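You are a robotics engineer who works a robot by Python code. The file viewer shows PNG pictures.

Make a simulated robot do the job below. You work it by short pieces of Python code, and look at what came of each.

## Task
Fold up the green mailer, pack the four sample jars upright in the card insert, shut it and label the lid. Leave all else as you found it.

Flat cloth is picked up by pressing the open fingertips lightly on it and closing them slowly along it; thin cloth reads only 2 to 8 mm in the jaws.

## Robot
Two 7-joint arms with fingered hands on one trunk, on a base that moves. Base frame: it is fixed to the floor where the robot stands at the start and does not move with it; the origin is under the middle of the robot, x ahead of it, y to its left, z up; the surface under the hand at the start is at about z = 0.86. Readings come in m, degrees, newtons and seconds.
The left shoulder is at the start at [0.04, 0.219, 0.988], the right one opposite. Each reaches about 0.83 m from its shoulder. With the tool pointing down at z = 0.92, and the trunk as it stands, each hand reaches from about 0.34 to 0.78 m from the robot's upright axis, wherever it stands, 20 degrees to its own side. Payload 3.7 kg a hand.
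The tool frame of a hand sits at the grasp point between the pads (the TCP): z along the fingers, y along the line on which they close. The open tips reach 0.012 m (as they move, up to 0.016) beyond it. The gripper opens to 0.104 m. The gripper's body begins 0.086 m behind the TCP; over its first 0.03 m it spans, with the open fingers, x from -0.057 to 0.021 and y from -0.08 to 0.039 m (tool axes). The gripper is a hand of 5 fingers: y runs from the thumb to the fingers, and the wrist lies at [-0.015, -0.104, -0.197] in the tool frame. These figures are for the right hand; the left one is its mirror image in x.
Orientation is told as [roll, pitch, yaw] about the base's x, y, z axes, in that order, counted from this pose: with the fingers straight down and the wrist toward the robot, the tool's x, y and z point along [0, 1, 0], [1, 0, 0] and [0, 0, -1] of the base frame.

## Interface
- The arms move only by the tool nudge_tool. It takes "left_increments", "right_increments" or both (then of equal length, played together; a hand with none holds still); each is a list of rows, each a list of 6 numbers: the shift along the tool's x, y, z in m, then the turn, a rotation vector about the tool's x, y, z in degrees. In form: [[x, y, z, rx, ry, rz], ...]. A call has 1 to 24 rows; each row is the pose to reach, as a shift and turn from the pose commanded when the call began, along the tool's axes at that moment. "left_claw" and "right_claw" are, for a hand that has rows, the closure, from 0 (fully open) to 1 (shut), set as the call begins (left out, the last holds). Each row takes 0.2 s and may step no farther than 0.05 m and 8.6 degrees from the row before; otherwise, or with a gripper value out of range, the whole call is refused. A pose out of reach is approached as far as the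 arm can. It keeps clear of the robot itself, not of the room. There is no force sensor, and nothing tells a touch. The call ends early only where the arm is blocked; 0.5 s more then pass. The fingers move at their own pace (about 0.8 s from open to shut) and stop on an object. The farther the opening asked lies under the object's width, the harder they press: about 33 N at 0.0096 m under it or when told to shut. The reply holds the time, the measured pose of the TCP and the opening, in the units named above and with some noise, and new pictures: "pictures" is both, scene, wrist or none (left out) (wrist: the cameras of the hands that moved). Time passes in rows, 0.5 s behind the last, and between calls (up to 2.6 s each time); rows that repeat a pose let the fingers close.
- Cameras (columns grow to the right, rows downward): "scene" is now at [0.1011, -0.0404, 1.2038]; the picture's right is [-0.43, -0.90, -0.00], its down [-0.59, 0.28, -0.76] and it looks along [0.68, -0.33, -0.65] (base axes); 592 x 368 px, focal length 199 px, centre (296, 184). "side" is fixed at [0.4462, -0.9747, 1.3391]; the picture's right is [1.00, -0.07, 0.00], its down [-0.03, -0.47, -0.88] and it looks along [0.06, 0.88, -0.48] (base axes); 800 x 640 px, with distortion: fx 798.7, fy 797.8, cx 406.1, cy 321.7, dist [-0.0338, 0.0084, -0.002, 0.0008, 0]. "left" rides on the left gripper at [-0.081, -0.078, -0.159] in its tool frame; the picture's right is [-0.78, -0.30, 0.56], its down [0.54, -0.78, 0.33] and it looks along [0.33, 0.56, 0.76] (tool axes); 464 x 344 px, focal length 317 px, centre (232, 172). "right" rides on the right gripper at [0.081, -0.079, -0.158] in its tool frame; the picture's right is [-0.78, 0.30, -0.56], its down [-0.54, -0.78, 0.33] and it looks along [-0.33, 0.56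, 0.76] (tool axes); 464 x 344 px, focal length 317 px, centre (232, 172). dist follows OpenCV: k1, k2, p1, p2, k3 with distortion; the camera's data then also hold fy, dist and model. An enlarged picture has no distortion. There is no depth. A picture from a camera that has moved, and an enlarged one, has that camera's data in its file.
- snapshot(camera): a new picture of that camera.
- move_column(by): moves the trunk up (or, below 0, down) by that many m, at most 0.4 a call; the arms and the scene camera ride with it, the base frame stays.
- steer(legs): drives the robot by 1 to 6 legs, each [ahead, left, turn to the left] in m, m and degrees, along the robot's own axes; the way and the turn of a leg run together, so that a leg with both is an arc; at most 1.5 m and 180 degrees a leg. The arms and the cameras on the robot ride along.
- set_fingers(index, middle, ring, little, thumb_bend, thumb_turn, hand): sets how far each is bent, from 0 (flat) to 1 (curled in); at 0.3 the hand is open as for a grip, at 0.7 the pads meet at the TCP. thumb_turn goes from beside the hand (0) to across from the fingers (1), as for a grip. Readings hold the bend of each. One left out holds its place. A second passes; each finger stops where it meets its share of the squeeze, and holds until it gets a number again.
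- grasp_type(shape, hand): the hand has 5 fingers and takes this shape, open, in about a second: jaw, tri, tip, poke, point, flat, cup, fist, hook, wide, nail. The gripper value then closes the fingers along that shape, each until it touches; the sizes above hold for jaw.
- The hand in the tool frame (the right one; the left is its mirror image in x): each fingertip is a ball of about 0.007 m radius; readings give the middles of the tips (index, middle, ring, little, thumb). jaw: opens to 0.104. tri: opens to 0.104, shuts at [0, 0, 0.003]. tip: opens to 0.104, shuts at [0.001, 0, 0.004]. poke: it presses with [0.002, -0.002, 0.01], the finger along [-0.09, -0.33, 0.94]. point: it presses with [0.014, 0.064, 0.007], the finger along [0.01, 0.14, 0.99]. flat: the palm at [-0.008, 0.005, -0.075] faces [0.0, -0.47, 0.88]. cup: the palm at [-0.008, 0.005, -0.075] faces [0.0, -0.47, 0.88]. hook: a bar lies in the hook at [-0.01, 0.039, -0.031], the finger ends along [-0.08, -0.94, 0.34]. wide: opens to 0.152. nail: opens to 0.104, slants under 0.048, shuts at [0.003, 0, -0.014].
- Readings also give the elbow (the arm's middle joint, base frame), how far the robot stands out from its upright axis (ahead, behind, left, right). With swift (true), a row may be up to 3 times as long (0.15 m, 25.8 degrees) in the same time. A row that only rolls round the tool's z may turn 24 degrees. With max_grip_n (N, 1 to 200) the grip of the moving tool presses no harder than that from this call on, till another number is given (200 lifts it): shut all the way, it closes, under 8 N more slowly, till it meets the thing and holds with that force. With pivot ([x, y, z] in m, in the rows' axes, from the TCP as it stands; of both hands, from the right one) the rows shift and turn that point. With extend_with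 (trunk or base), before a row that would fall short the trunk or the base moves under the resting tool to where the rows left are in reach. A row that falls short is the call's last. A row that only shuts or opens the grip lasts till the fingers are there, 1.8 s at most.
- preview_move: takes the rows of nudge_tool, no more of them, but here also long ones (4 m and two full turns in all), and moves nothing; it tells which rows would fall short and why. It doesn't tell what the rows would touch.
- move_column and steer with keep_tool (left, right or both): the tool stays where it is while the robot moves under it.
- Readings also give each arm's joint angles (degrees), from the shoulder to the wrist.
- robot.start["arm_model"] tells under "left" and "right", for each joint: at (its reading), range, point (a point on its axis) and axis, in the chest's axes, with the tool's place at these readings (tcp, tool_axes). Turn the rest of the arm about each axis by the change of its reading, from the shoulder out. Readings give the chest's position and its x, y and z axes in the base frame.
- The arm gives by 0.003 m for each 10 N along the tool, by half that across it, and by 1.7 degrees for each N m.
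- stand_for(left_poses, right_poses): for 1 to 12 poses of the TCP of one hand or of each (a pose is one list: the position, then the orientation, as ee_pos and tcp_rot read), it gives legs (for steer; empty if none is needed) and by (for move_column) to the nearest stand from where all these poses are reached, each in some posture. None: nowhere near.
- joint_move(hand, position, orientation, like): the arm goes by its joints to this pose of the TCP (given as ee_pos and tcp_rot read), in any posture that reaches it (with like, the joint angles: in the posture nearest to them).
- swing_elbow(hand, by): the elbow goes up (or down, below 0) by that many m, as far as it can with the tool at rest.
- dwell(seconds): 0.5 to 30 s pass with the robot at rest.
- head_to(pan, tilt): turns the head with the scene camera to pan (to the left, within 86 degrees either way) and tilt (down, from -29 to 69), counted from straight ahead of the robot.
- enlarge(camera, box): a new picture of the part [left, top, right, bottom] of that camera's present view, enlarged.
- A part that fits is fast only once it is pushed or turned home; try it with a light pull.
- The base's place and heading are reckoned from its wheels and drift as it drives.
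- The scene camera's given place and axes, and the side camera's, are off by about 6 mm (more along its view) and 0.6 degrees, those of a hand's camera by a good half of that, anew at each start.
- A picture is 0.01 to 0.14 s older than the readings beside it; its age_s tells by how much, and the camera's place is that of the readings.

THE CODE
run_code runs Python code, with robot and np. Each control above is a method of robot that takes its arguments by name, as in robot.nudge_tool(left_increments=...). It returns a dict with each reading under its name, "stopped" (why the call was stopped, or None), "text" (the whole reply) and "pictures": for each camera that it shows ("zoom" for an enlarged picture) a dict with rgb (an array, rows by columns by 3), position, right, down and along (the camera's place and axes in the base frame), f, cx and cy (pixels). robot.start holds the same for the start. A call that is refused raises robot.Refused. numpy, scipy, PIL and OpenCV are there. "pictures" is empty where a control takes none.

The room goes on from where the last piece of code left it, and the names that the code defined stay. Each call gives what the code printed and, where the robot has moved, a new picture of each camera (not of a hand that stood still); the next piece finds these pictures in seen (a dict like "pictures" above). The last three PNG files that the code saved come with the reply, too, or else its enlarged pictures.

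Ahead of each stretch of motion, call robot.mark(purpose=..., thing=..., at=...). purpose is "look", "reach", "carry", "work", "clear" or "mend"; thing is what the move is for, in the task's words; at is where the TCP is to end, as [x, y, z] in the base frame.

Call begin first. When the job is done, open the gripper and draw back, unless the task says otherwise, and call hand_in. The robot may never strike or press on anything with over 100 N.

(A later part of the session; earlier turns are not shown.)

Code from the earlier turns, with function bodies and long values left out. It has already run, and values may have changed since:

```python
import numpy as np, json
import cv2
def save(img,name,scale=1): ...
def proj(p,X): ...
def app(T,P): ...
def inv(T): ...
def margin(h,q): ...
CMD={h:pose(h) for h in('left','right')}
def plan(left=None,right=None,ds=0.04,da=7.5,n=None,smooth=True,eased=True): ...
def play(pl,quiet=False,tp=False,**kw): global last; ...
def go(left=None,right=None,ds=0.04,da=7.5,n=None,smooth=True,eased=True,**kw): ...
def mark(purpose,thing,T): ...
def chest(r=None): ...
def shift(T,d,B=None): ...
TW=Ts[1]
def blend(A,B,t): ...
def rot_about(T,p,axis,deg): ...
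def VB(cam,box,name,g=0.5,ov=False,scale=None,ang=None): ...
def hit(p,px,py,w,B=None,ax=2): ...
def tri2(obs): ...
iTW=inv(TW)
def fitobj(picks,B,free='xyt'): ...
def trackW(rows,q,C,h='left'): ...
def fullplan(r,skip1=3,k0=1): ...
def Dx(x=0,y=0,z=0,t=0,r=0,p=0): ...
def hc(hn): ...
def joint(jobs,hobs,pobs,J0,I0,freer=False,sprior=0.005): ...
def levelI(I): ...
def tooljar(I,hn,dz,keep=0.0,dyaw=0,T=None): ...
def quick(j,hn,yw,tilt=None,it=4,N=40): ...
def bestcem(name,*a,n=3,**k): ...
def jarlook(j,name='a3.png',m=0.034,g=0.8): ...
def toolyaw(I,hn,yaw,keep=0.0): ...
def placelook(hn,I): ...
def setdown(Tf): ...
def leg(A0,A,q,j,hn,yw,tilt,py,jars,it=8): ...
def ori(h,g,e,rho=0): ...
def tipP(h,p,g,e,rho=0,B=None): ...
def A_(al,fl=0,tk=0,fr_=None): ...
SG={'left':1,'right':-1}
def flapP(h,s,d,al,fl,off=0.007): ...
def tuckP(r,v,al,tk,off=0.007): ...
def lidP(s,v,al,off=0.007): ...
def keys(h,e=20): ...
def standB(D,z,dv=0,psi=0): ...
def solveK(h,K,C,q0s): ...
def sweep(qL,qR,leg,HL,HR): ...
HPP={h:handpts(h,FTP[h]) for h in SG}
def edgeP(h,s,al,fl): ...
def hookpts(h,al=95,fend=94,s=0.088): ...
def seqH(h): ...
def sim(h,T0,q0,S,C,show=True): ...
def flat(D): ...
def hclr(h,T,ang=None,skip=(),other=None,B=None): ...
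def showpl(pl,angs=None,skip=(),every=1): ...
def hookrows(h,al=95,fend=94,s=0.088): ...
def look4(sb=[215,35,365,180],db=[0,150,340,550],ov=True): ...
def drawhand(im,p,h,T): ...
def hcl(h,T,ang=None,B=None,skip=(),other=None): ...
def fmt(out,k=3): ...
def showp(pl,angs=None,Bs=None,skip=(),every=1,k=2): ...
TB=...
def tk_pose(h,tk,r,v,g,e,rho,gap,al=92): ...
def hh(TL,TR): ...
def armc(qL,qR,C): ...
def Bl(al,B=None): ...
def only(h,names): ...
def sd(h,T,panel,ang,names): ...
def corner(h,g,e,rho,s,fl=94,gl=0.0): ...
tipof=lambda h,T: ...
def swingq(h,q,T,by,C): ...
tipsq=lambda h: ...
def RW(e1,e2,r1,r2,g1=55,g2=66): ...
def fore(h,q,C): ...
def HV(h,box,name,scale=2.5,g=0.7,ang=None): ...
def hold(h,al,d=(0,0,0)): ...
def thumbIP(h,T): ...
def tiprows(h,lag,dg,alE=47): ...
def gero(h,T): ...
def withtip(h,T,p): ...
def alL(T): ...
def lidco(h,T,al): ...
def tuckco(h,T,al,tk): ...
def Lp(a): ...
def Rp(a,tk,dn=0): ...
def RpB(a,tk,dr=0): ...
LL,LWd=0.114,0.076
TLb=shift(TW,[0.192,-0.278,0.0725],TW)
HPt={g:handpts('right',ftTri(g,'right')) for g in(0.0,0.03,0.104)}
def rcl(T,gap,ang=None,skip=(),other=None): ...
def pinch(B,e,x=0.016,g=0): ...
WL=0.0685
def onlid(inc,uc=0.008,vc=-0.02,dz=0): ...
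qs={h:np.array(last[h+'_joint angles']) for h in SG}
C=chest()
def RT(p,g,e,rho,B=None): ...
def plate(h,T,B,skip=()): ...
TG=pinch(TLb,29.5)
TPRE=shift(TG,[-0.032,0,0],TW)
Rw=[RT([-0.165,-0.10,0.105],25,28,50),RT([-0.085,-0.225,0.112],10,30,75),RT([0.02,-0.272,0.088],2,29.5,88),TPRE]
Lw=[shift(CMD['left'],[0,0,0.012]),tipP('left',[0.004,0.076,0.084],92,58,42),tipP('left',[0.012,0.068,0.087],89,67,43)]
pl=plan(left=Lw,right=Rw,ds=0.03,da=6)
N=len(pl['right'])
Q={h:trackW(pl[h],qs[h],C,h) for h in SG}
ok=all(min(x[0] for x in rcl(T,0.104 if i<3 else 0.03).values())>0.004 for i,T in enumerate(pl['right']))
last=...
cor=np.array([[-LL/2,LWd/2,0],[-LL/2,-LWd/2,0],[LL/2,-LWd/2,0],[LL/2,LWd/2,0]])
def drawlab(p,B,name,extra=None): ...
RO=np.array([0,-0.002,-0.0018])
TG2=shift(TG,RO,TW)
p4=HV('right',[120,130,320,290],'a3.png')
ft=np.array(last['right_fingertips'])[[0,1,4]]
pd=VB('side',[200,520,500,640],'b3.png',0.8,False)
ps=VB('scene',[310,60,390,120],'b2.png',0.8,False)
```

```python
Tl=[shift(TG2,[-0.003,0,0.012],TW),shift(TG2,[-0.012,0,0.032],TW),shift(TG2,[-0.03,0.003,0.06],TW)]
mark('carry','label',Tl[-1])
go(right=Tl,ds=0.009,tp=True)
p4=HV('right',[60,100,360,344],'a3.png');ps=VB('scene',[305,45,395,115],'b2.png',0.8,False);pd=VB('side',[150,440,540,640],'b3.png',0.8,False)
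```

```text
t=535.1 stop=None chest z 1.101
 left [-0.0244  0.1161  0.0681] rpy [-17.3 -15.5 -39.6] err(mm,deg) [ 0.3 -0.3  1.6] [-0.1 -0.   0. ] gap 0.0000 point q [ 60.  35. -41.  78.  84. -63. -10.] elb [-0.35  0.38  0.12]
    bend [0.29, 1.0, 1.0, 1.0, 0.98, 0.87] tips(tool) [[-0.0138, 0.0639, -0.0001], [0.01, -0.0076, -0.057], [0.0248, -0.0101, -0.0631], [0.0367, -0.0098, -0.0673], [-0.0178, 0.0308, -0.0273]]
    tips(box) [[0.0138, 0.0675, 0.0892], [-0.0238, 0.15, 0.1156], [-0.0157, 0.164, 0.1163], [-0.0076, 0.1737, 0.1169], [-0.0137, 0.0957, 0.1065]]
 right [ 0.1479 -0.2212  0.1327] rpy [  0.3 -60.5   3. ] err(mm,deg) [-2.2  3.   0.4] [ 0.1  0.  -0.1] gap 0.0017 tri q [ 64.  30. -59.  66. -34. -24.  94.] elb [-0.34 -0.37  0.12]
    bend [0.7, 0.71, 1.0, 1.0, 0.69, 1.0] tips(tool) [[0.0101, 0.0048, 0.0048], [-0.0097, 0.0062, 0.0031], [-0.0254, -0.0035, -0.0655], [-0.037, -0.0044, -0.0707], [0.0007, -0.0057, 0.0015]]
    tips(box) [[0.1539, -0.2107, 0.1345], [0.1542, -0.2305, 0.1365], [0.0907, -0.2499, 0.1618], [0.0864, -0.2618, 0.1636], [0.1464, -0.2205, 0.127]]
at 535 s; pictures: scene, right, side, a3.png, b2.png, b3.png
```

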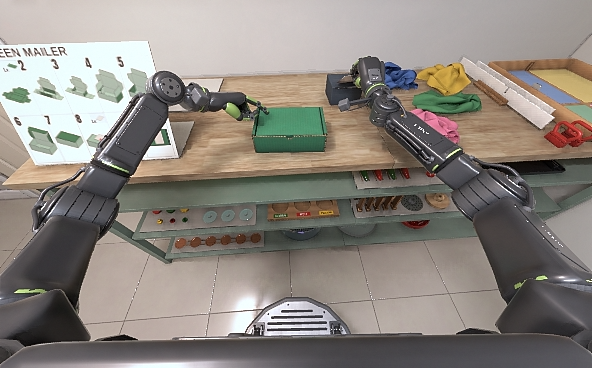

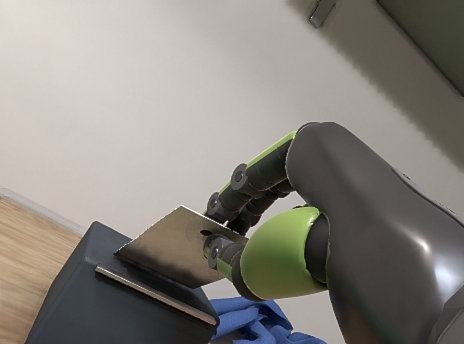

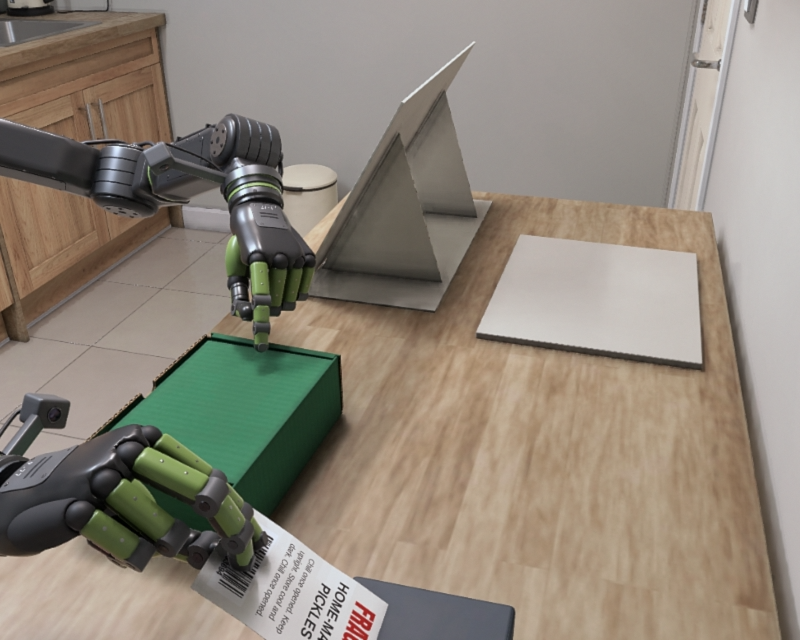

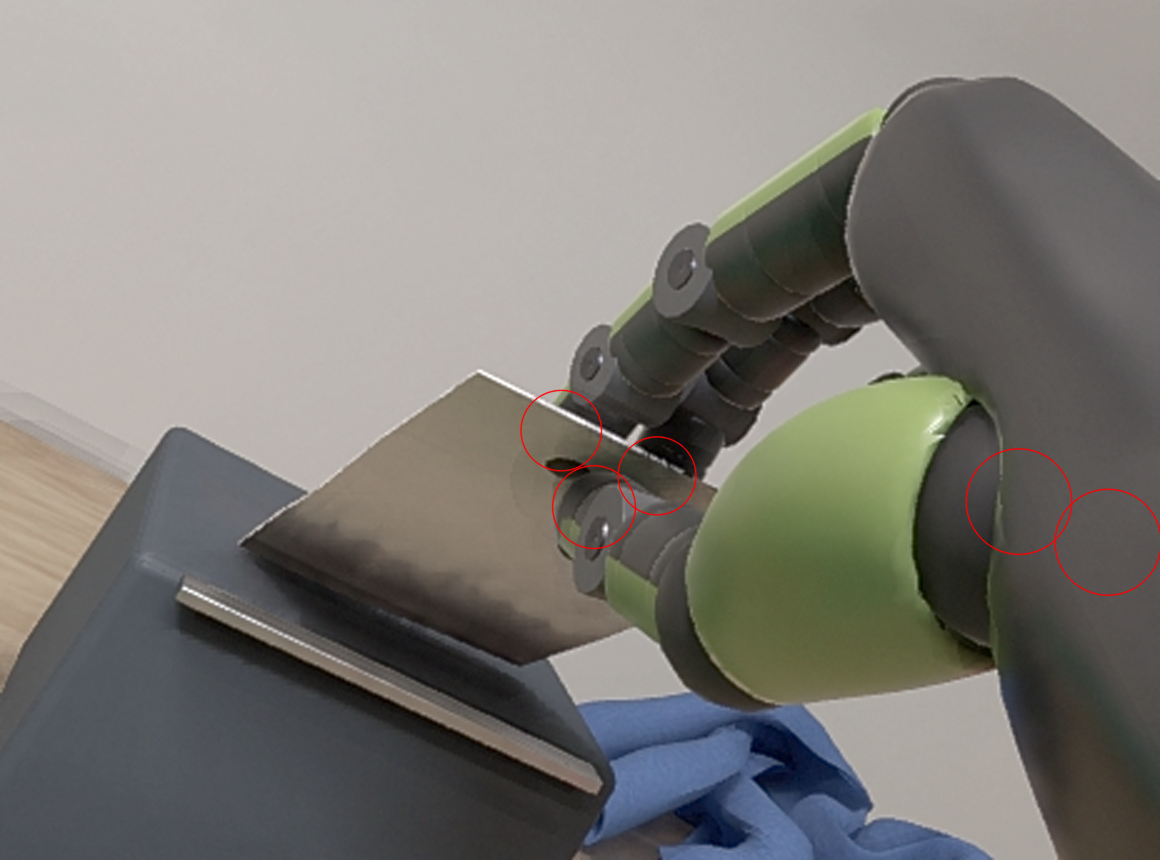

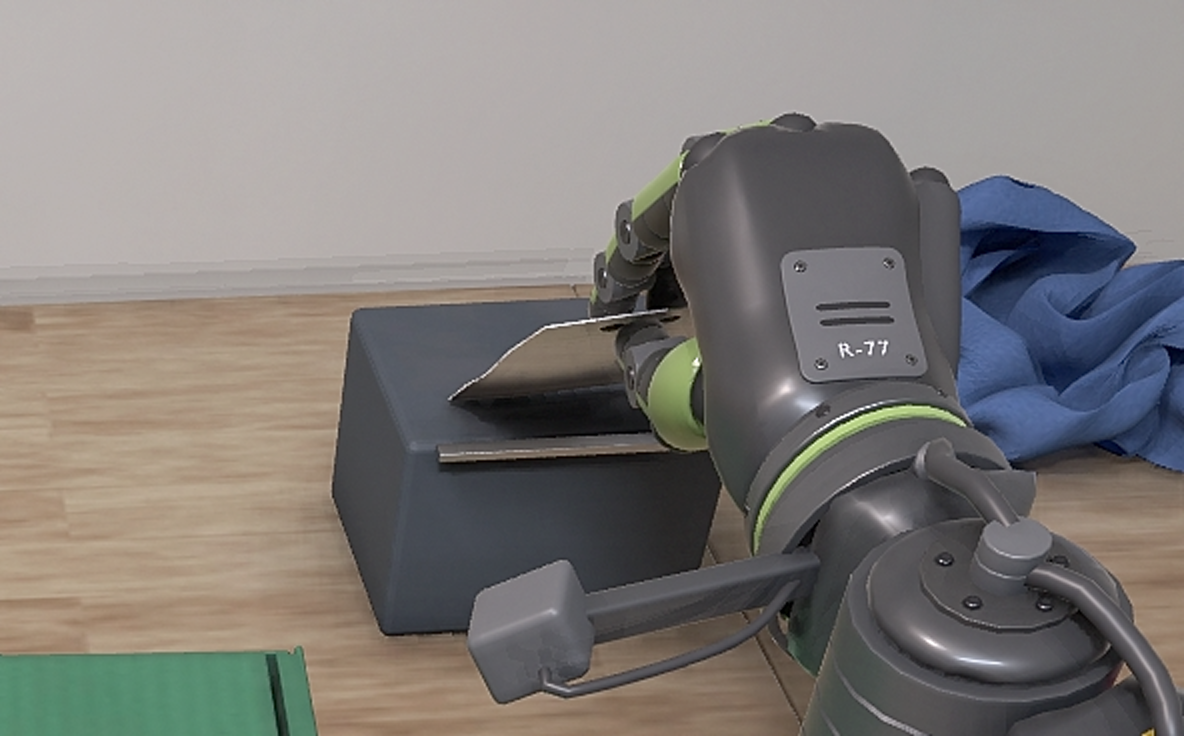

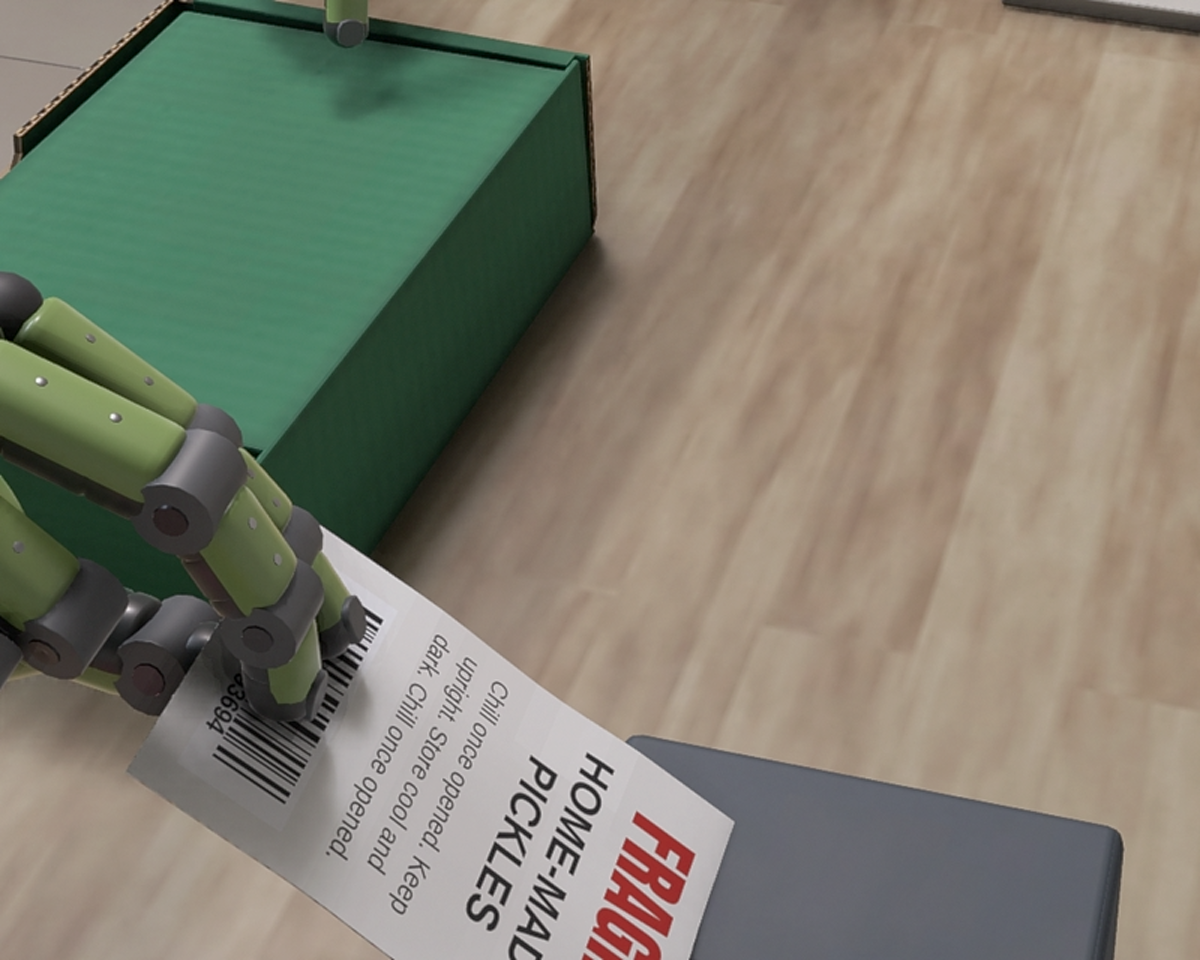

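```python
NLc,NRc,FRc,FLc=cor
B0=CMD['right']@inv(pinch(np.eye(4),0))
picks=[(p4,481,371,NLc),(p4,241,543,FLc),(p4,521,664,FRc)]
Bh=fitobj(picks,B0,'xyzrpt');LinH=inv(CMD['right'])@Bh;print(np.round(app(LinH,cor),4))
picks2=[(ps,546,326,NLc),(ps,451,399,FLc),(pd,128,770,NRc),(pd,734,823,FLc)]
Bw=fitobj(picks2+[(pd,322,527,NLc)],B0,'xyzrpt');print(np.round(app(inv(CMD['right'])@Bw,cor),4));print(np.round(app(iTW@Bw,cor),4))
print(tri2([(ps,451,399),(pd,734,823)]),tri2([(ps,451,399),(pd,734,823),(p4,241,543)]),tri2([(ps,546,326),(p4,481,371)]))
for e,h in[(25,0.018),(20,0.018),(15,0.018),(20,0.021),(15,0.021),(12,0.021)]:
    T=RT([-0.033,-0.02,WL+h],0,e,90,TB);print(e,h,fmt(rcl(T,0.0),4),'|',fmt(rcl(T,0.008),3))
_=VB('scene',[125,115,185,160],'b1.png',1.0,False)
```

```text
{'x': 0.0012, 'y': -0.0033, 'z': -0.0046, 'r': -3.2197, 'p': 5.7552, 't': -0.481} res [ 0. -0. -0.  0. -0.  0.]
[[ 0.0352 -0.001  -0.0111]
 [-0.0407  0.0032 -0.0113]
 [-0.0417 -0.0082  0.1021]
 [ 0.0342 -0.0125  0.1024]]
{'x': -0.0016, 'y': -0.0007, 'z': -0.0027, 'r': -5.7834, 'p': 5.7306, 't': -0.2378} res [-0.1  0.1 -0.3 -0.2  0.4  0.3  0.4  1.9 -5.8 -2.9]
[[ 0.0373 -0.0009 -0.0142]
 [-0.0383  0.0068 -0.0137]
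 [-0.0387 -0.0046  0.0997]
 [ 0.0369 -0.0122  0.0992]]
[[ 0.1054 -0.2397  0.1386]
 [ 0.1095 -0.3153  0.145 ]
 [ 0.2026 -0.3157  0.0792]
 [ 0.1985 -0.2401  0.0728]]
(array([ 0.1974, -0.2395,  0.0737]), [0.7, 0.7]) (array([ 0.1973, -0.2404,  0.0732]), [0.3, 1.7, 1.9]) (array([ 0.1098, -0.2418,  0.1367]), [0.5, 0.5])
25 0.018 lid:thumb3+3 tuck:thumb2+9 fw:thumb1+10 jar:thumb3+26 | lid:thumb3-0 tuck:thumb2+2 fw:thumb1+5
20 0.018 lid:thumb3+3 fw:thumb1+6 tuck:thumb2+7 jar:thumb3+26 | lid:thumb2-2 tuck:thumb2-0 fw:thumb1+1
15 0.018 fw:thumb1+2 lid:thumb2+3 tuck:thumb2+4 jar:thumb3+26 | lid:thumb2-4 fw:thumb1-4 tuck:thumb2-3
20 0.021 lid:thumb3+6 fw:thumb1+9 tuck:thumb2+10 jar:thumb3+28 | lid:thumb2+1 tuck:thumb2+3 fw:thumb1+3
15 0.021 fw:thumb1+4 lid:thumb2+6 tuck:thumb2+7 jar:thumb3+28 | fw:thumb1-1 lid:thumb2-1 tuck:thumb2+0
12 0.021 fw:thumb1+2 lid:thumb2+4 tuck:thumb2+6 jar:thumb3+28 | fw:thumb1-4 lid:thumb2-2 tuck:thumb2-1
at 535 s; pictures: b1.png
```

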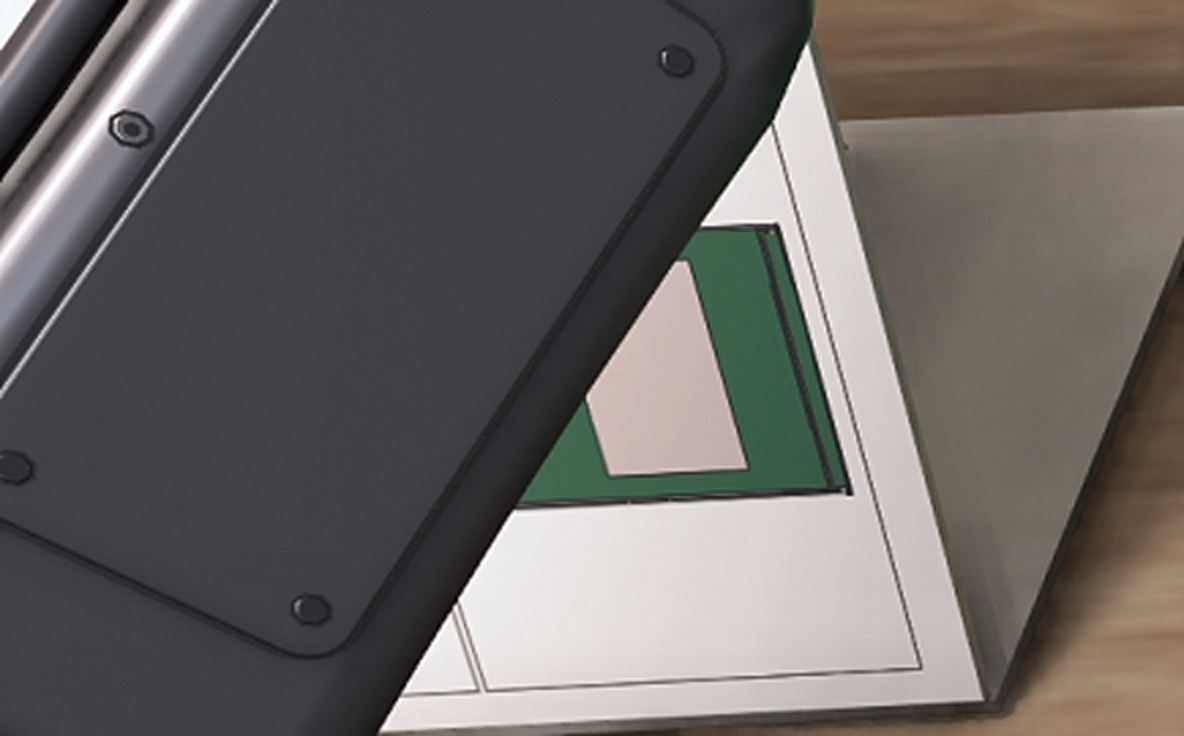

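```python
UC,VC=0.005,-0.021
LinH=blend(inv(CMD['right'])@Bh,inv(CMD['right'])@Bw,0.5)
def handfor(inc,dz): return onlid(inc,UC,VC,dz)@inv(LinH)
TH1=handfor(28,0.016);print(gero('right',TH1),np.round((inv(TB)@TH1)[:3,3],4))
Rw=[shift(CMD['right'],[-0.012,0.012,0.018],TW),shift(blend(CMD['right'],TH1,0.55),[0,0,0.024]),shift(TH1,[0.003,-0.012,0.008]),TH1]
OL2=(86,78,45)
Lw=[tipP('left',[0.03,0.055,0.105],87,73,44),tipP('left',[0.048,0.03,0.112],*OL2)]
pl=plan(left=Lw,right=Rw,ds=0.026,da=6);N=len(pl['right']);qs={h:np.array(last[h+'_joint angles']) for h in SG};C=chest()
Q={h:trackW(pl[h],qs[h],C,h) for h in SG};svR=HPP['right'];HPP['right']=HPt[0.0];ok=True
for i in range(N):
    Bq=pl['right'][i]@LinH;cl=hcl('left',pl['left'][i],None,None,(),('right',pl['right'][i]));cl['lab']=plate('left',pl['left'][i],Bq);cr=hcl('right',pl['right'][i]);cr.pop('label')
    ok&=min(x[0] for x in cl.values())>0.008 and min(x[0] for x in cr.values())>0.008
    if i%2==0 or i==N-1: print(i,np.round(app(inv(TB)@Bq,FLc),3),[round(margin(h,Q[h][i]).min()) for h in SG],round(Q['right'][i][5]),fmt(cr,2),'|',fmt(cl,3))
HPP['right']=svR;print(ok)
if ok:
    mark('carry','label',TH1);play(pl,tp=True)
    p4=HV('right',[60,100,360,344],'a3.png');drawlab(p4,CMD['right']@LinH,'a3.png');ps=VB('scene',[245,80,335,160],'b2.png',0.8,True);pd=VB('side',[50,290,370,570],'b3.png',0.7,True)
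```

```text
[-0.1 22.2 85.6] [-0.0277 -0.0192  0.1315]
0 [ 0.224 -0.179  0.082] [51, 54] -25 stR:cam+72 swR:cam+73 | lid:index3+14 stL:thumb2+25 swL:thumb2+26
2 [ 0.197 -0.15   0.095] [50, 55] -35 stR:cam+73 swR:cam+74 | lid:index3+22 stL:thumb2+34 swL:thumb2+35
4 [ 0.168 -0.111  0.1  ] [49, 53] -45 swR:wrist+74 fw:wrist+75 | lid:index3+28 stL:thumb2+42 swL:thumb2+43
6 [ 0.137 -0.072  0.103] [47, 50] -55 stR:flange+68 swR:flange+69 | lid:index3+32 stL:middle1+48 lfL:thumb2+49
8 [ 0.1   -0.038  0.102] [47, 44] -64 lid:thumb3+69 lfR:thumb3+73 | lid:index3+35 bw:index3+50 stL:ring1+52
10 [ 0.069 -0.004  0.095] [46, 41] -71 lid:thumb3+59 fw:thumb1+63 | lab:index3+33 lid:index3+37 bw:index3+48
12 [0.062 0.017 0.084] [45, 39] -73 lid:thumb3+48 fw:thumb1+52 | lab:index3+15 lid:index3+37 bw:index3+46
True
t=538.2 stop=None chest z 1.102
 left [0.0093 0.0813 0.1024] rpy [ -8.7  -8.7 -40.2] err(mm,deg) [-1.   0.6  1.4] [-0.3 -0.1  0.1] gap 0.0000 point q [ 73.  25. -48.  68.  74. -70.  -5.] elb [-0.3   0.33  0.17]
    bend [0.29, 1.0, 1.0, 1.0, 0.98, 0.87] tips(tool) [[-0.0138, 0.0639, -0.0001], [0.01, -0.0076, -0.057], [0.0248, -0.0101, -0.0631], [0.0367, -0.0098, -0.0673], [-0.0178, 0.0308, -0.0273]]
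    tips(box) [[0.0485, 0.0304, 0.1142], [0.0092, 0.1057, 0.1554], [0.0169, 0.1195, 0.1588], [0.0249, 0.129, 0.1612], [0.0204, 0.0543, 0.1364]]
 right [-0.0284 -0.0158  0.132 ] rpy [  9.8 -67.1 -10.7] err(mm,deg) [-0.7  3.5  0.5] [-0.3  0.3  0.1] gap 0.0017 tri q [ 52.  16. -69. 101. -46. -73.  84.] elb [-0.35 -0.29  0.06]
    bend [0.7, 0.71, 1.0, 1.0, 0.69, 1.0] tips(tool) [[0.0101, 0.0048, 0.0048], [-0.0097, 0.0062, 0.0031], [-0.0254, -0.0035, -0.0655], [-0.037, -0.0044, -0.0707], [0.0007, -0.0057, 0.0015]]
    tips(box) [[-0.0218, -0.006, 0.1352], [-0.0235, -0.0259, 0.1359], [-0.091, -0.0407, 0.1522], [-0.0965, -0.0522, 0.1526], [-0.0292, -0.0146, 0.1262]]
at 538 s; pictures: scene, right, left, side, a3.png, b2.png, b3.png
```

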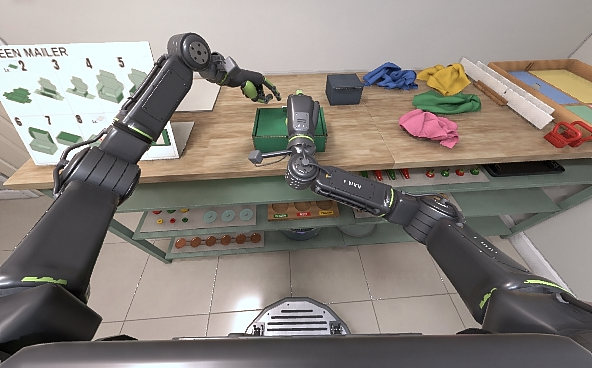

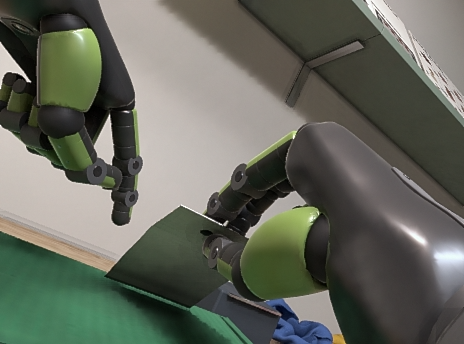

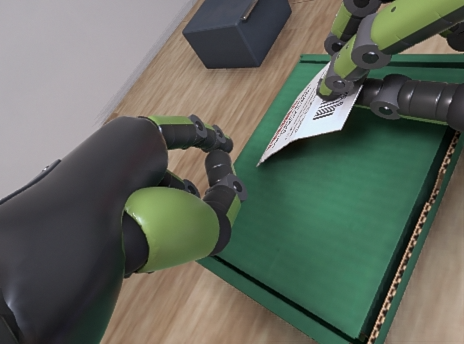

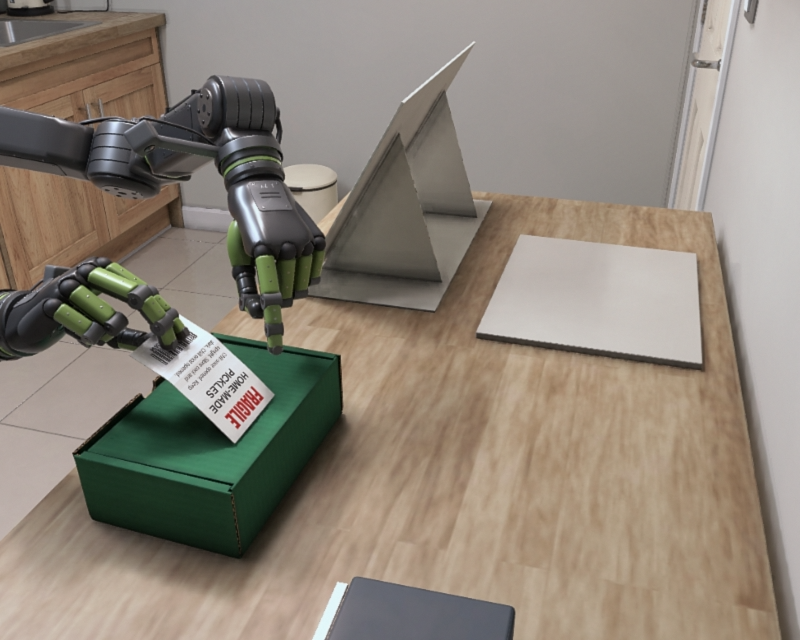

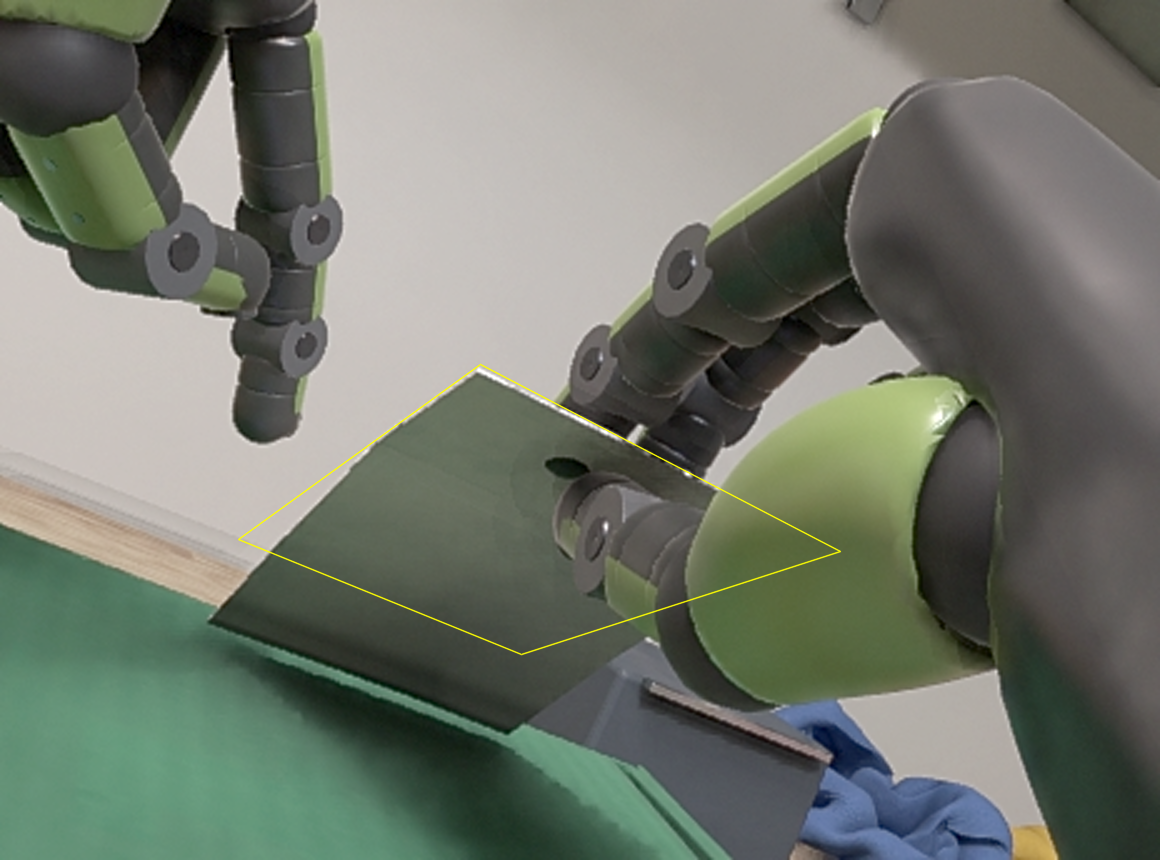

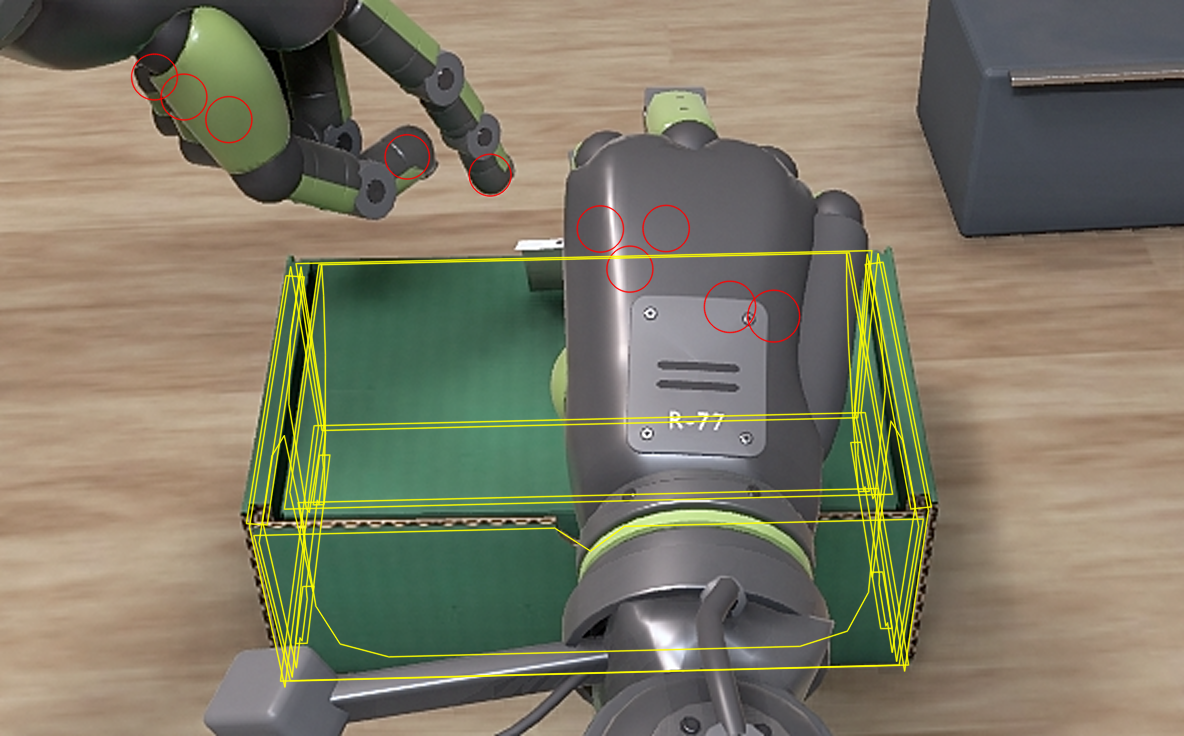

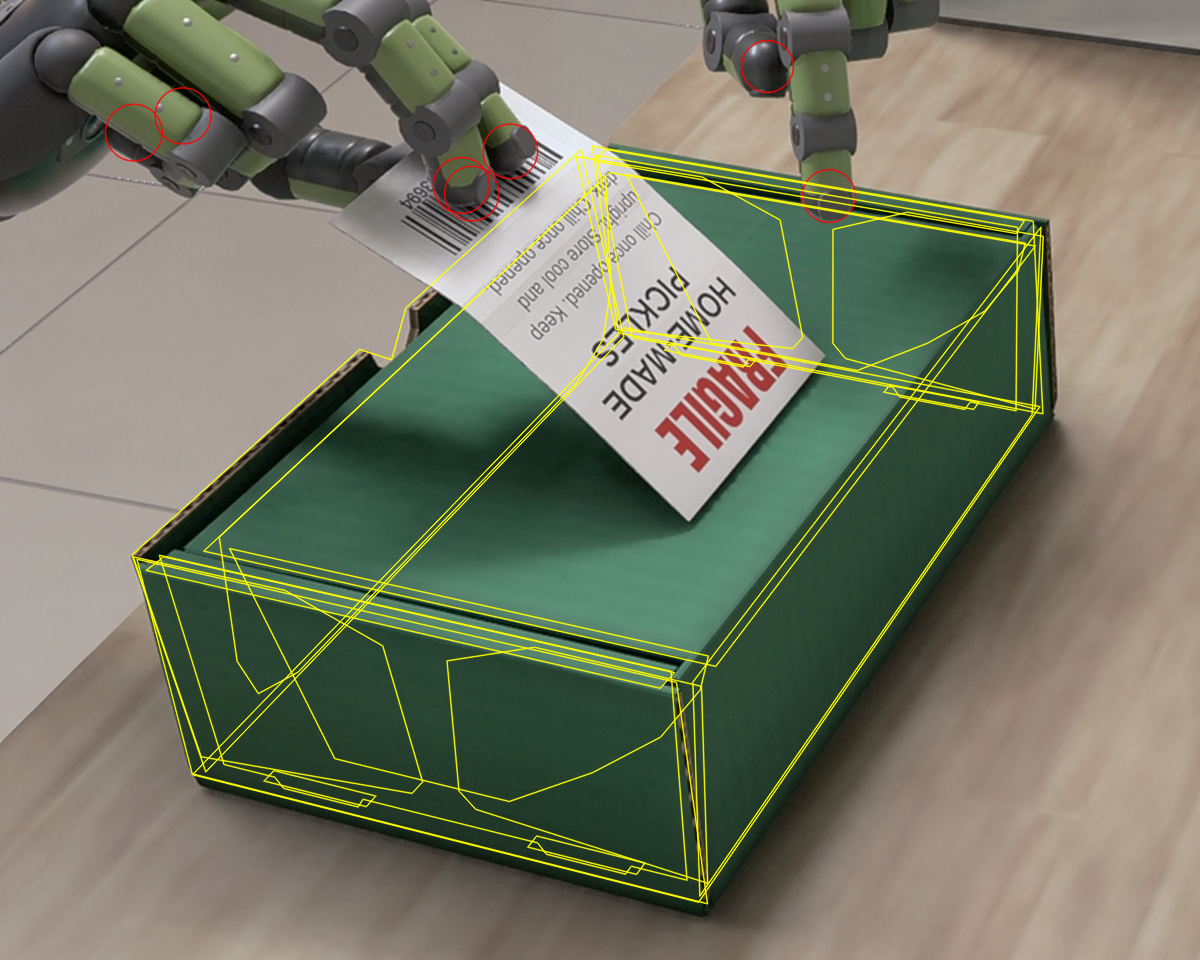

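```python
p3=HV('left',[190,30,464,344],'a.png');pd2=VB('side',[50,290,370,570],'b3.png',0.7,False);ps=VB('scene',[245,80,335,160],'b2.png',0.8,False)
p3n=dict(p3);save(cv2.resize(p3['rgb'],None,fx=2.5,fy=2.5,interpolation=cv2.INTER_CUBIC),'a.png')
toB=lambda r: (np.round(app(inv(TB)@TW,r[0]),4),r[1])
print('FL',toB(tri2([(pd,825,356),(p4,208,622)])),'FR',toB(tri2([(pd,689,521),(p4,510,732)])))
```

```text
FL (array([0.049 , 0.0177, 0.07  ]), [1.4, 1.4]) FR (array([ 0.049 , -0.0577,  0.0702]), [1.3, 1.3])
at 538 s; pictures: b3.png, b2.png, a.png
```

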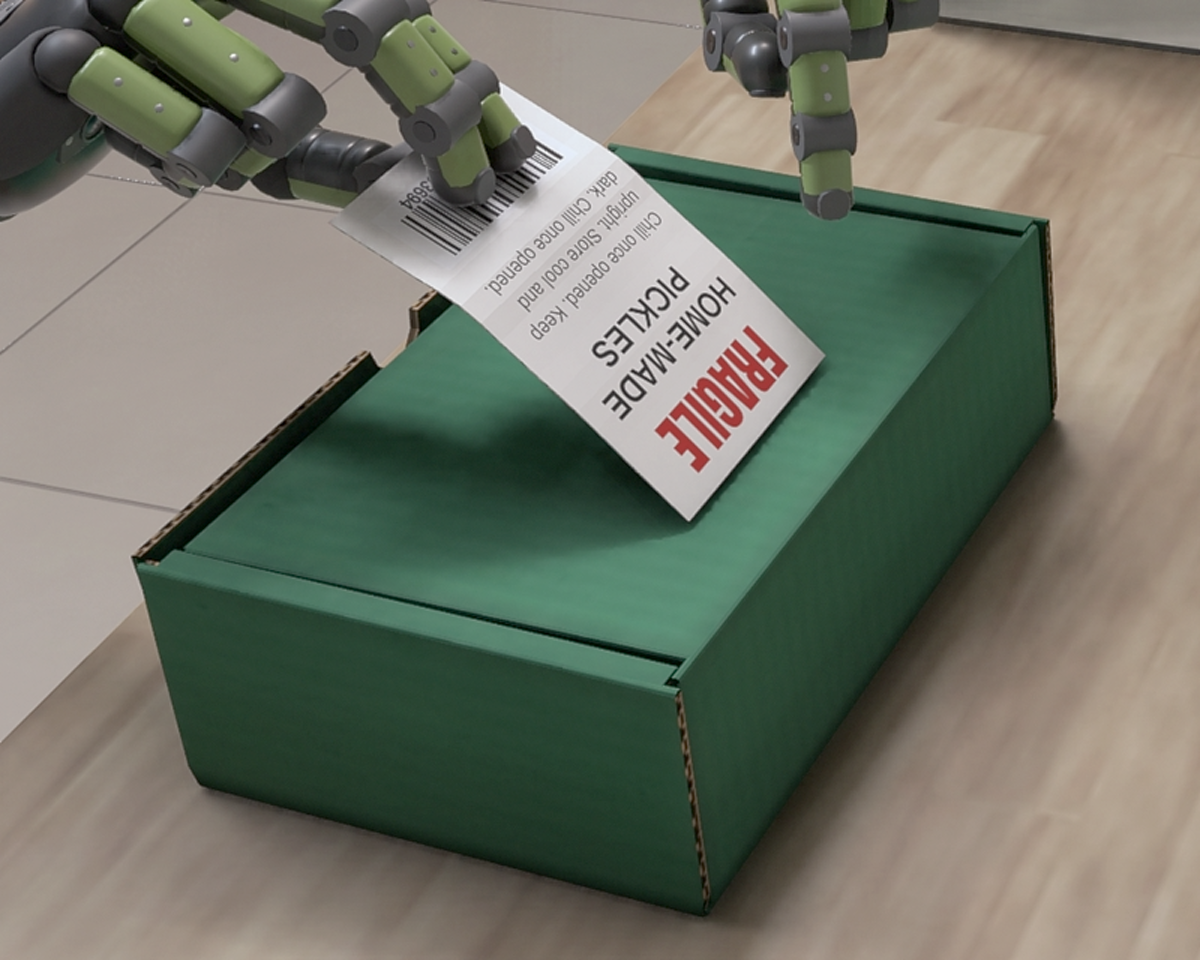

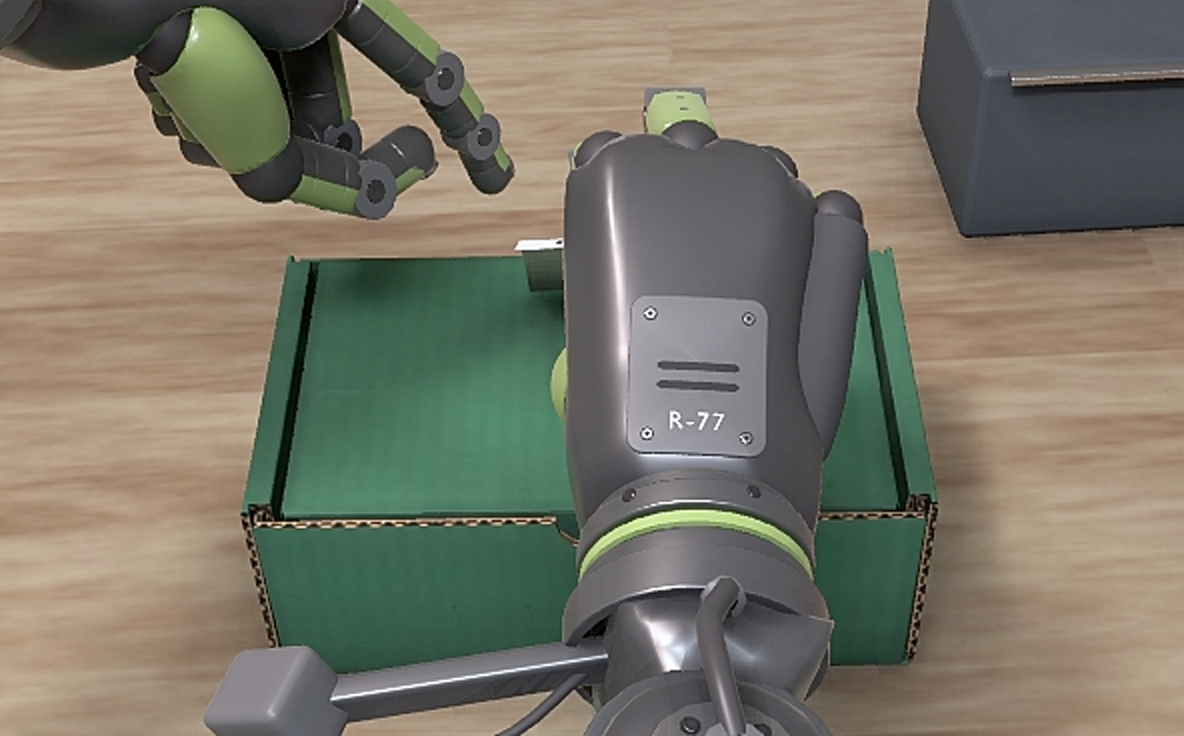

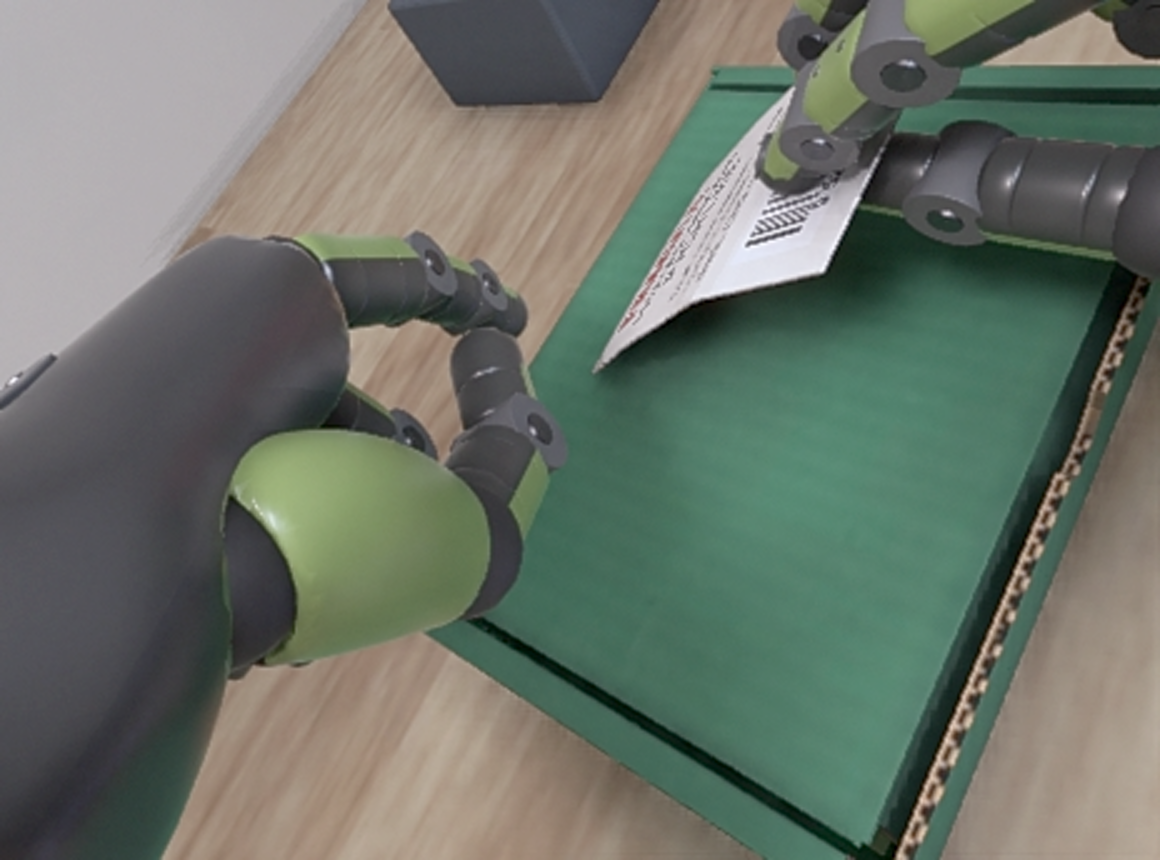

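```python
for n,o in[('BL',[(pd,1024,238),(ps,319,263)]),('BR',[(pd,686,659),(ps,868,253),(p3,711,90)]),('FLlid',[(ps,284,514),(p3,870,850)]),('FRlid',[(pd,186,549),(ps,897,508)]),('labFL',[(pd,825,356),(ps,529,291)]),('labFL4',[(pd,825,356),(ps,529,291),(p3,596,374),(p4,208,622)]),('labNL',[(ps,514,251),(p3,824,273),(p4,478,371)])]: print(n,toB(tri2(o)))
for w in(0.066,0.068): print(w,[np.round(hit(pd,x,y,w),4).tolist() for x,y in[(1024,238),(686,659),(186,549),(825,356),(689,521)]])
```

```text
BL (array([0.0747, 0.0963, 0.0675]), [0.1, 0.1])
BR (array([ 0.071 , -0.1012,  0.0672]), [1.8, 2.4, 2.6])
FLlid (array([-0.068 ,  0.0973,  0.0674]), [1.2, 1.2])
FRlid (array([-0.0674, -0.0977,  0.0642]), [0.6, 0.6])
labFL (array([0.0489, 0.0196, 0.0704]), [0.1, 0.1])
labFL4 (array([0.0478, 0.019 , 0.0697]), [1.4, 1.4, 1.7, 2.0])
labNL (array([-0.0412,  0.0187,  0.1379]), [2.1, 0.9, 1.5])
0.066 [[0.0737, 0.0988, 0.066], [0.0706, -0.0979, 0.066], [-0.0655, -0.0988, 0.066], [0.0457, 0.0253, 0.066], [0.0461, -0.0512, 0.066]]
0.068 [[0.075, 0.0957, 0.068], [0.072, -0.0999, 0.068], [-0.0635, -0.1008, 0.068], [0.0472, 0.0227, 0.068], [0.0475, -0.0535, 0.068]]
at 538 s; pictures: none, as the robot has not moved
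```

```python
T0=rot_about(CMD['right'],[0.049,-0.02,0.07],(0,0,1),-0.7);p0=(inv(TB)@T0)[:3,3];print(p0)
def at(u,w): return shift(T0,[u-p0[0],-0.0035,w-p0[2]])
Rw=[at(-0.0175,0.1305),at(-0.0275,0.117),at(-0.036,0.102),at(-0.039,0.089)]
Lw=[tipP('left',[0.048,0.01,0.108],*OL2),tipP('left',[0.046,-0.0225,0.087],*OL2)]
pl=plan(left=Lw,right=Rw,ds=0.007,da=4);N=len(pl['right']);svR=HPP['right'];HPP['right']=HPt[0.0];ok=True
for i in range(N):
    Tr=pl['right'][i];pr_=(inv(TB)@Tr)[:3,3];inc=np.degrees(np.arctan2(pr_[2]-0.067,0.058-pr_[0]))
    cl=hcl('left',pl['left'][i],None,None,(),('right',Tr));cl['lab']=plate('left',pl['left'][i],onlid(inc+3,0.001,-0.0227,-0.001));cr=hcl('right',Tr)
    ok&=min(x[0] for x in cl.values())>0.004 and min(x[0] for x in cr.values())>0.004
    if i%2==0 or i==N-1: print(i,np.round(pr_,4),round(inc),fmt(cr,2),'|',fmt(cl,3))
HPP['right']=svR;print(ok)
if ok:
    mark('carry','label',Rw[-1]);play(pl)
    p3=HV('left',[190,30,464,344],'a.png');save(cv2.resize(p3['rgb'],None,fx=2.5,fy=2.5,interpolation=cv2.INTER_CUBIC),'a.png');ps=VB('scene',[245,80,335,160],'b2.png',0.8,False);pd=VB('side',[50,290,370,570],'b3.png',0.7,False)
```

```text
[-0.0277 -0.0183  0.1315]
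0 [-0.0232 -0.0203  0.1314] 38 lid:thumb3+48 fw:thumb1+52 | lab:index3+22 lid:index3+37 bw:index3+46
2 [-0.0197 -0.0218  0.1273] 38 lid:thumb3+44 fw:thumb1+48 | lab:index3+18 lid:index3+34 bw:index3+44
4 [-0.029  -0.0218  0.1147] 29 lid:thumb3+31 fw:thumb1+35 | lab:index3+19 lid:index3+29 bw:index3+40
6 [-0.0357 -0.0218  0.1028] 21 lid:thumb3+19 tuck:thumb2+23 | lab:index3+16 lid:index3+22 bw:index3+35
8 [-0.0387 -0.0218  0.0914] 14 lid:thumb3+8 tuck:thumb2+12 | lab:index3+10 lid:index3+14 bw:index3+30
9 [-0.039  -0.0218  0.089 ] 13 lid:thumb3+6 tuck:thumb2+9 | lab:index3+9 lid:index3+12 bw:index3+29
True
t=540.7 stop=None chest z 1.102
 left [0.0081 0.0269 0.0762] rpy [ -8.7  -8.8 -40.2] err(mm,deg) [-0.2 -1.4  0.2] [-0.3 -0.2  0.1] gap 0.0000 point q [ 72.  19. -51.  67.  69. -66.  -1.] elb [-0.3   0.3   0.16]
 right [-0.0402 -0.0191  0.0908] rpy [ 10.6 -67.3 -12.3] err(mm,deg) [-1.2  2.8  1.8] [-0.  0. -0.] gap 0.0007 tri q [ 48.  16. -72. 100. -52. -74.  89.] elb [-0.37 -0.3   0.04]
at 541 s; pictures: scene, right, left, side, a.png, b2.png, b3.png
```

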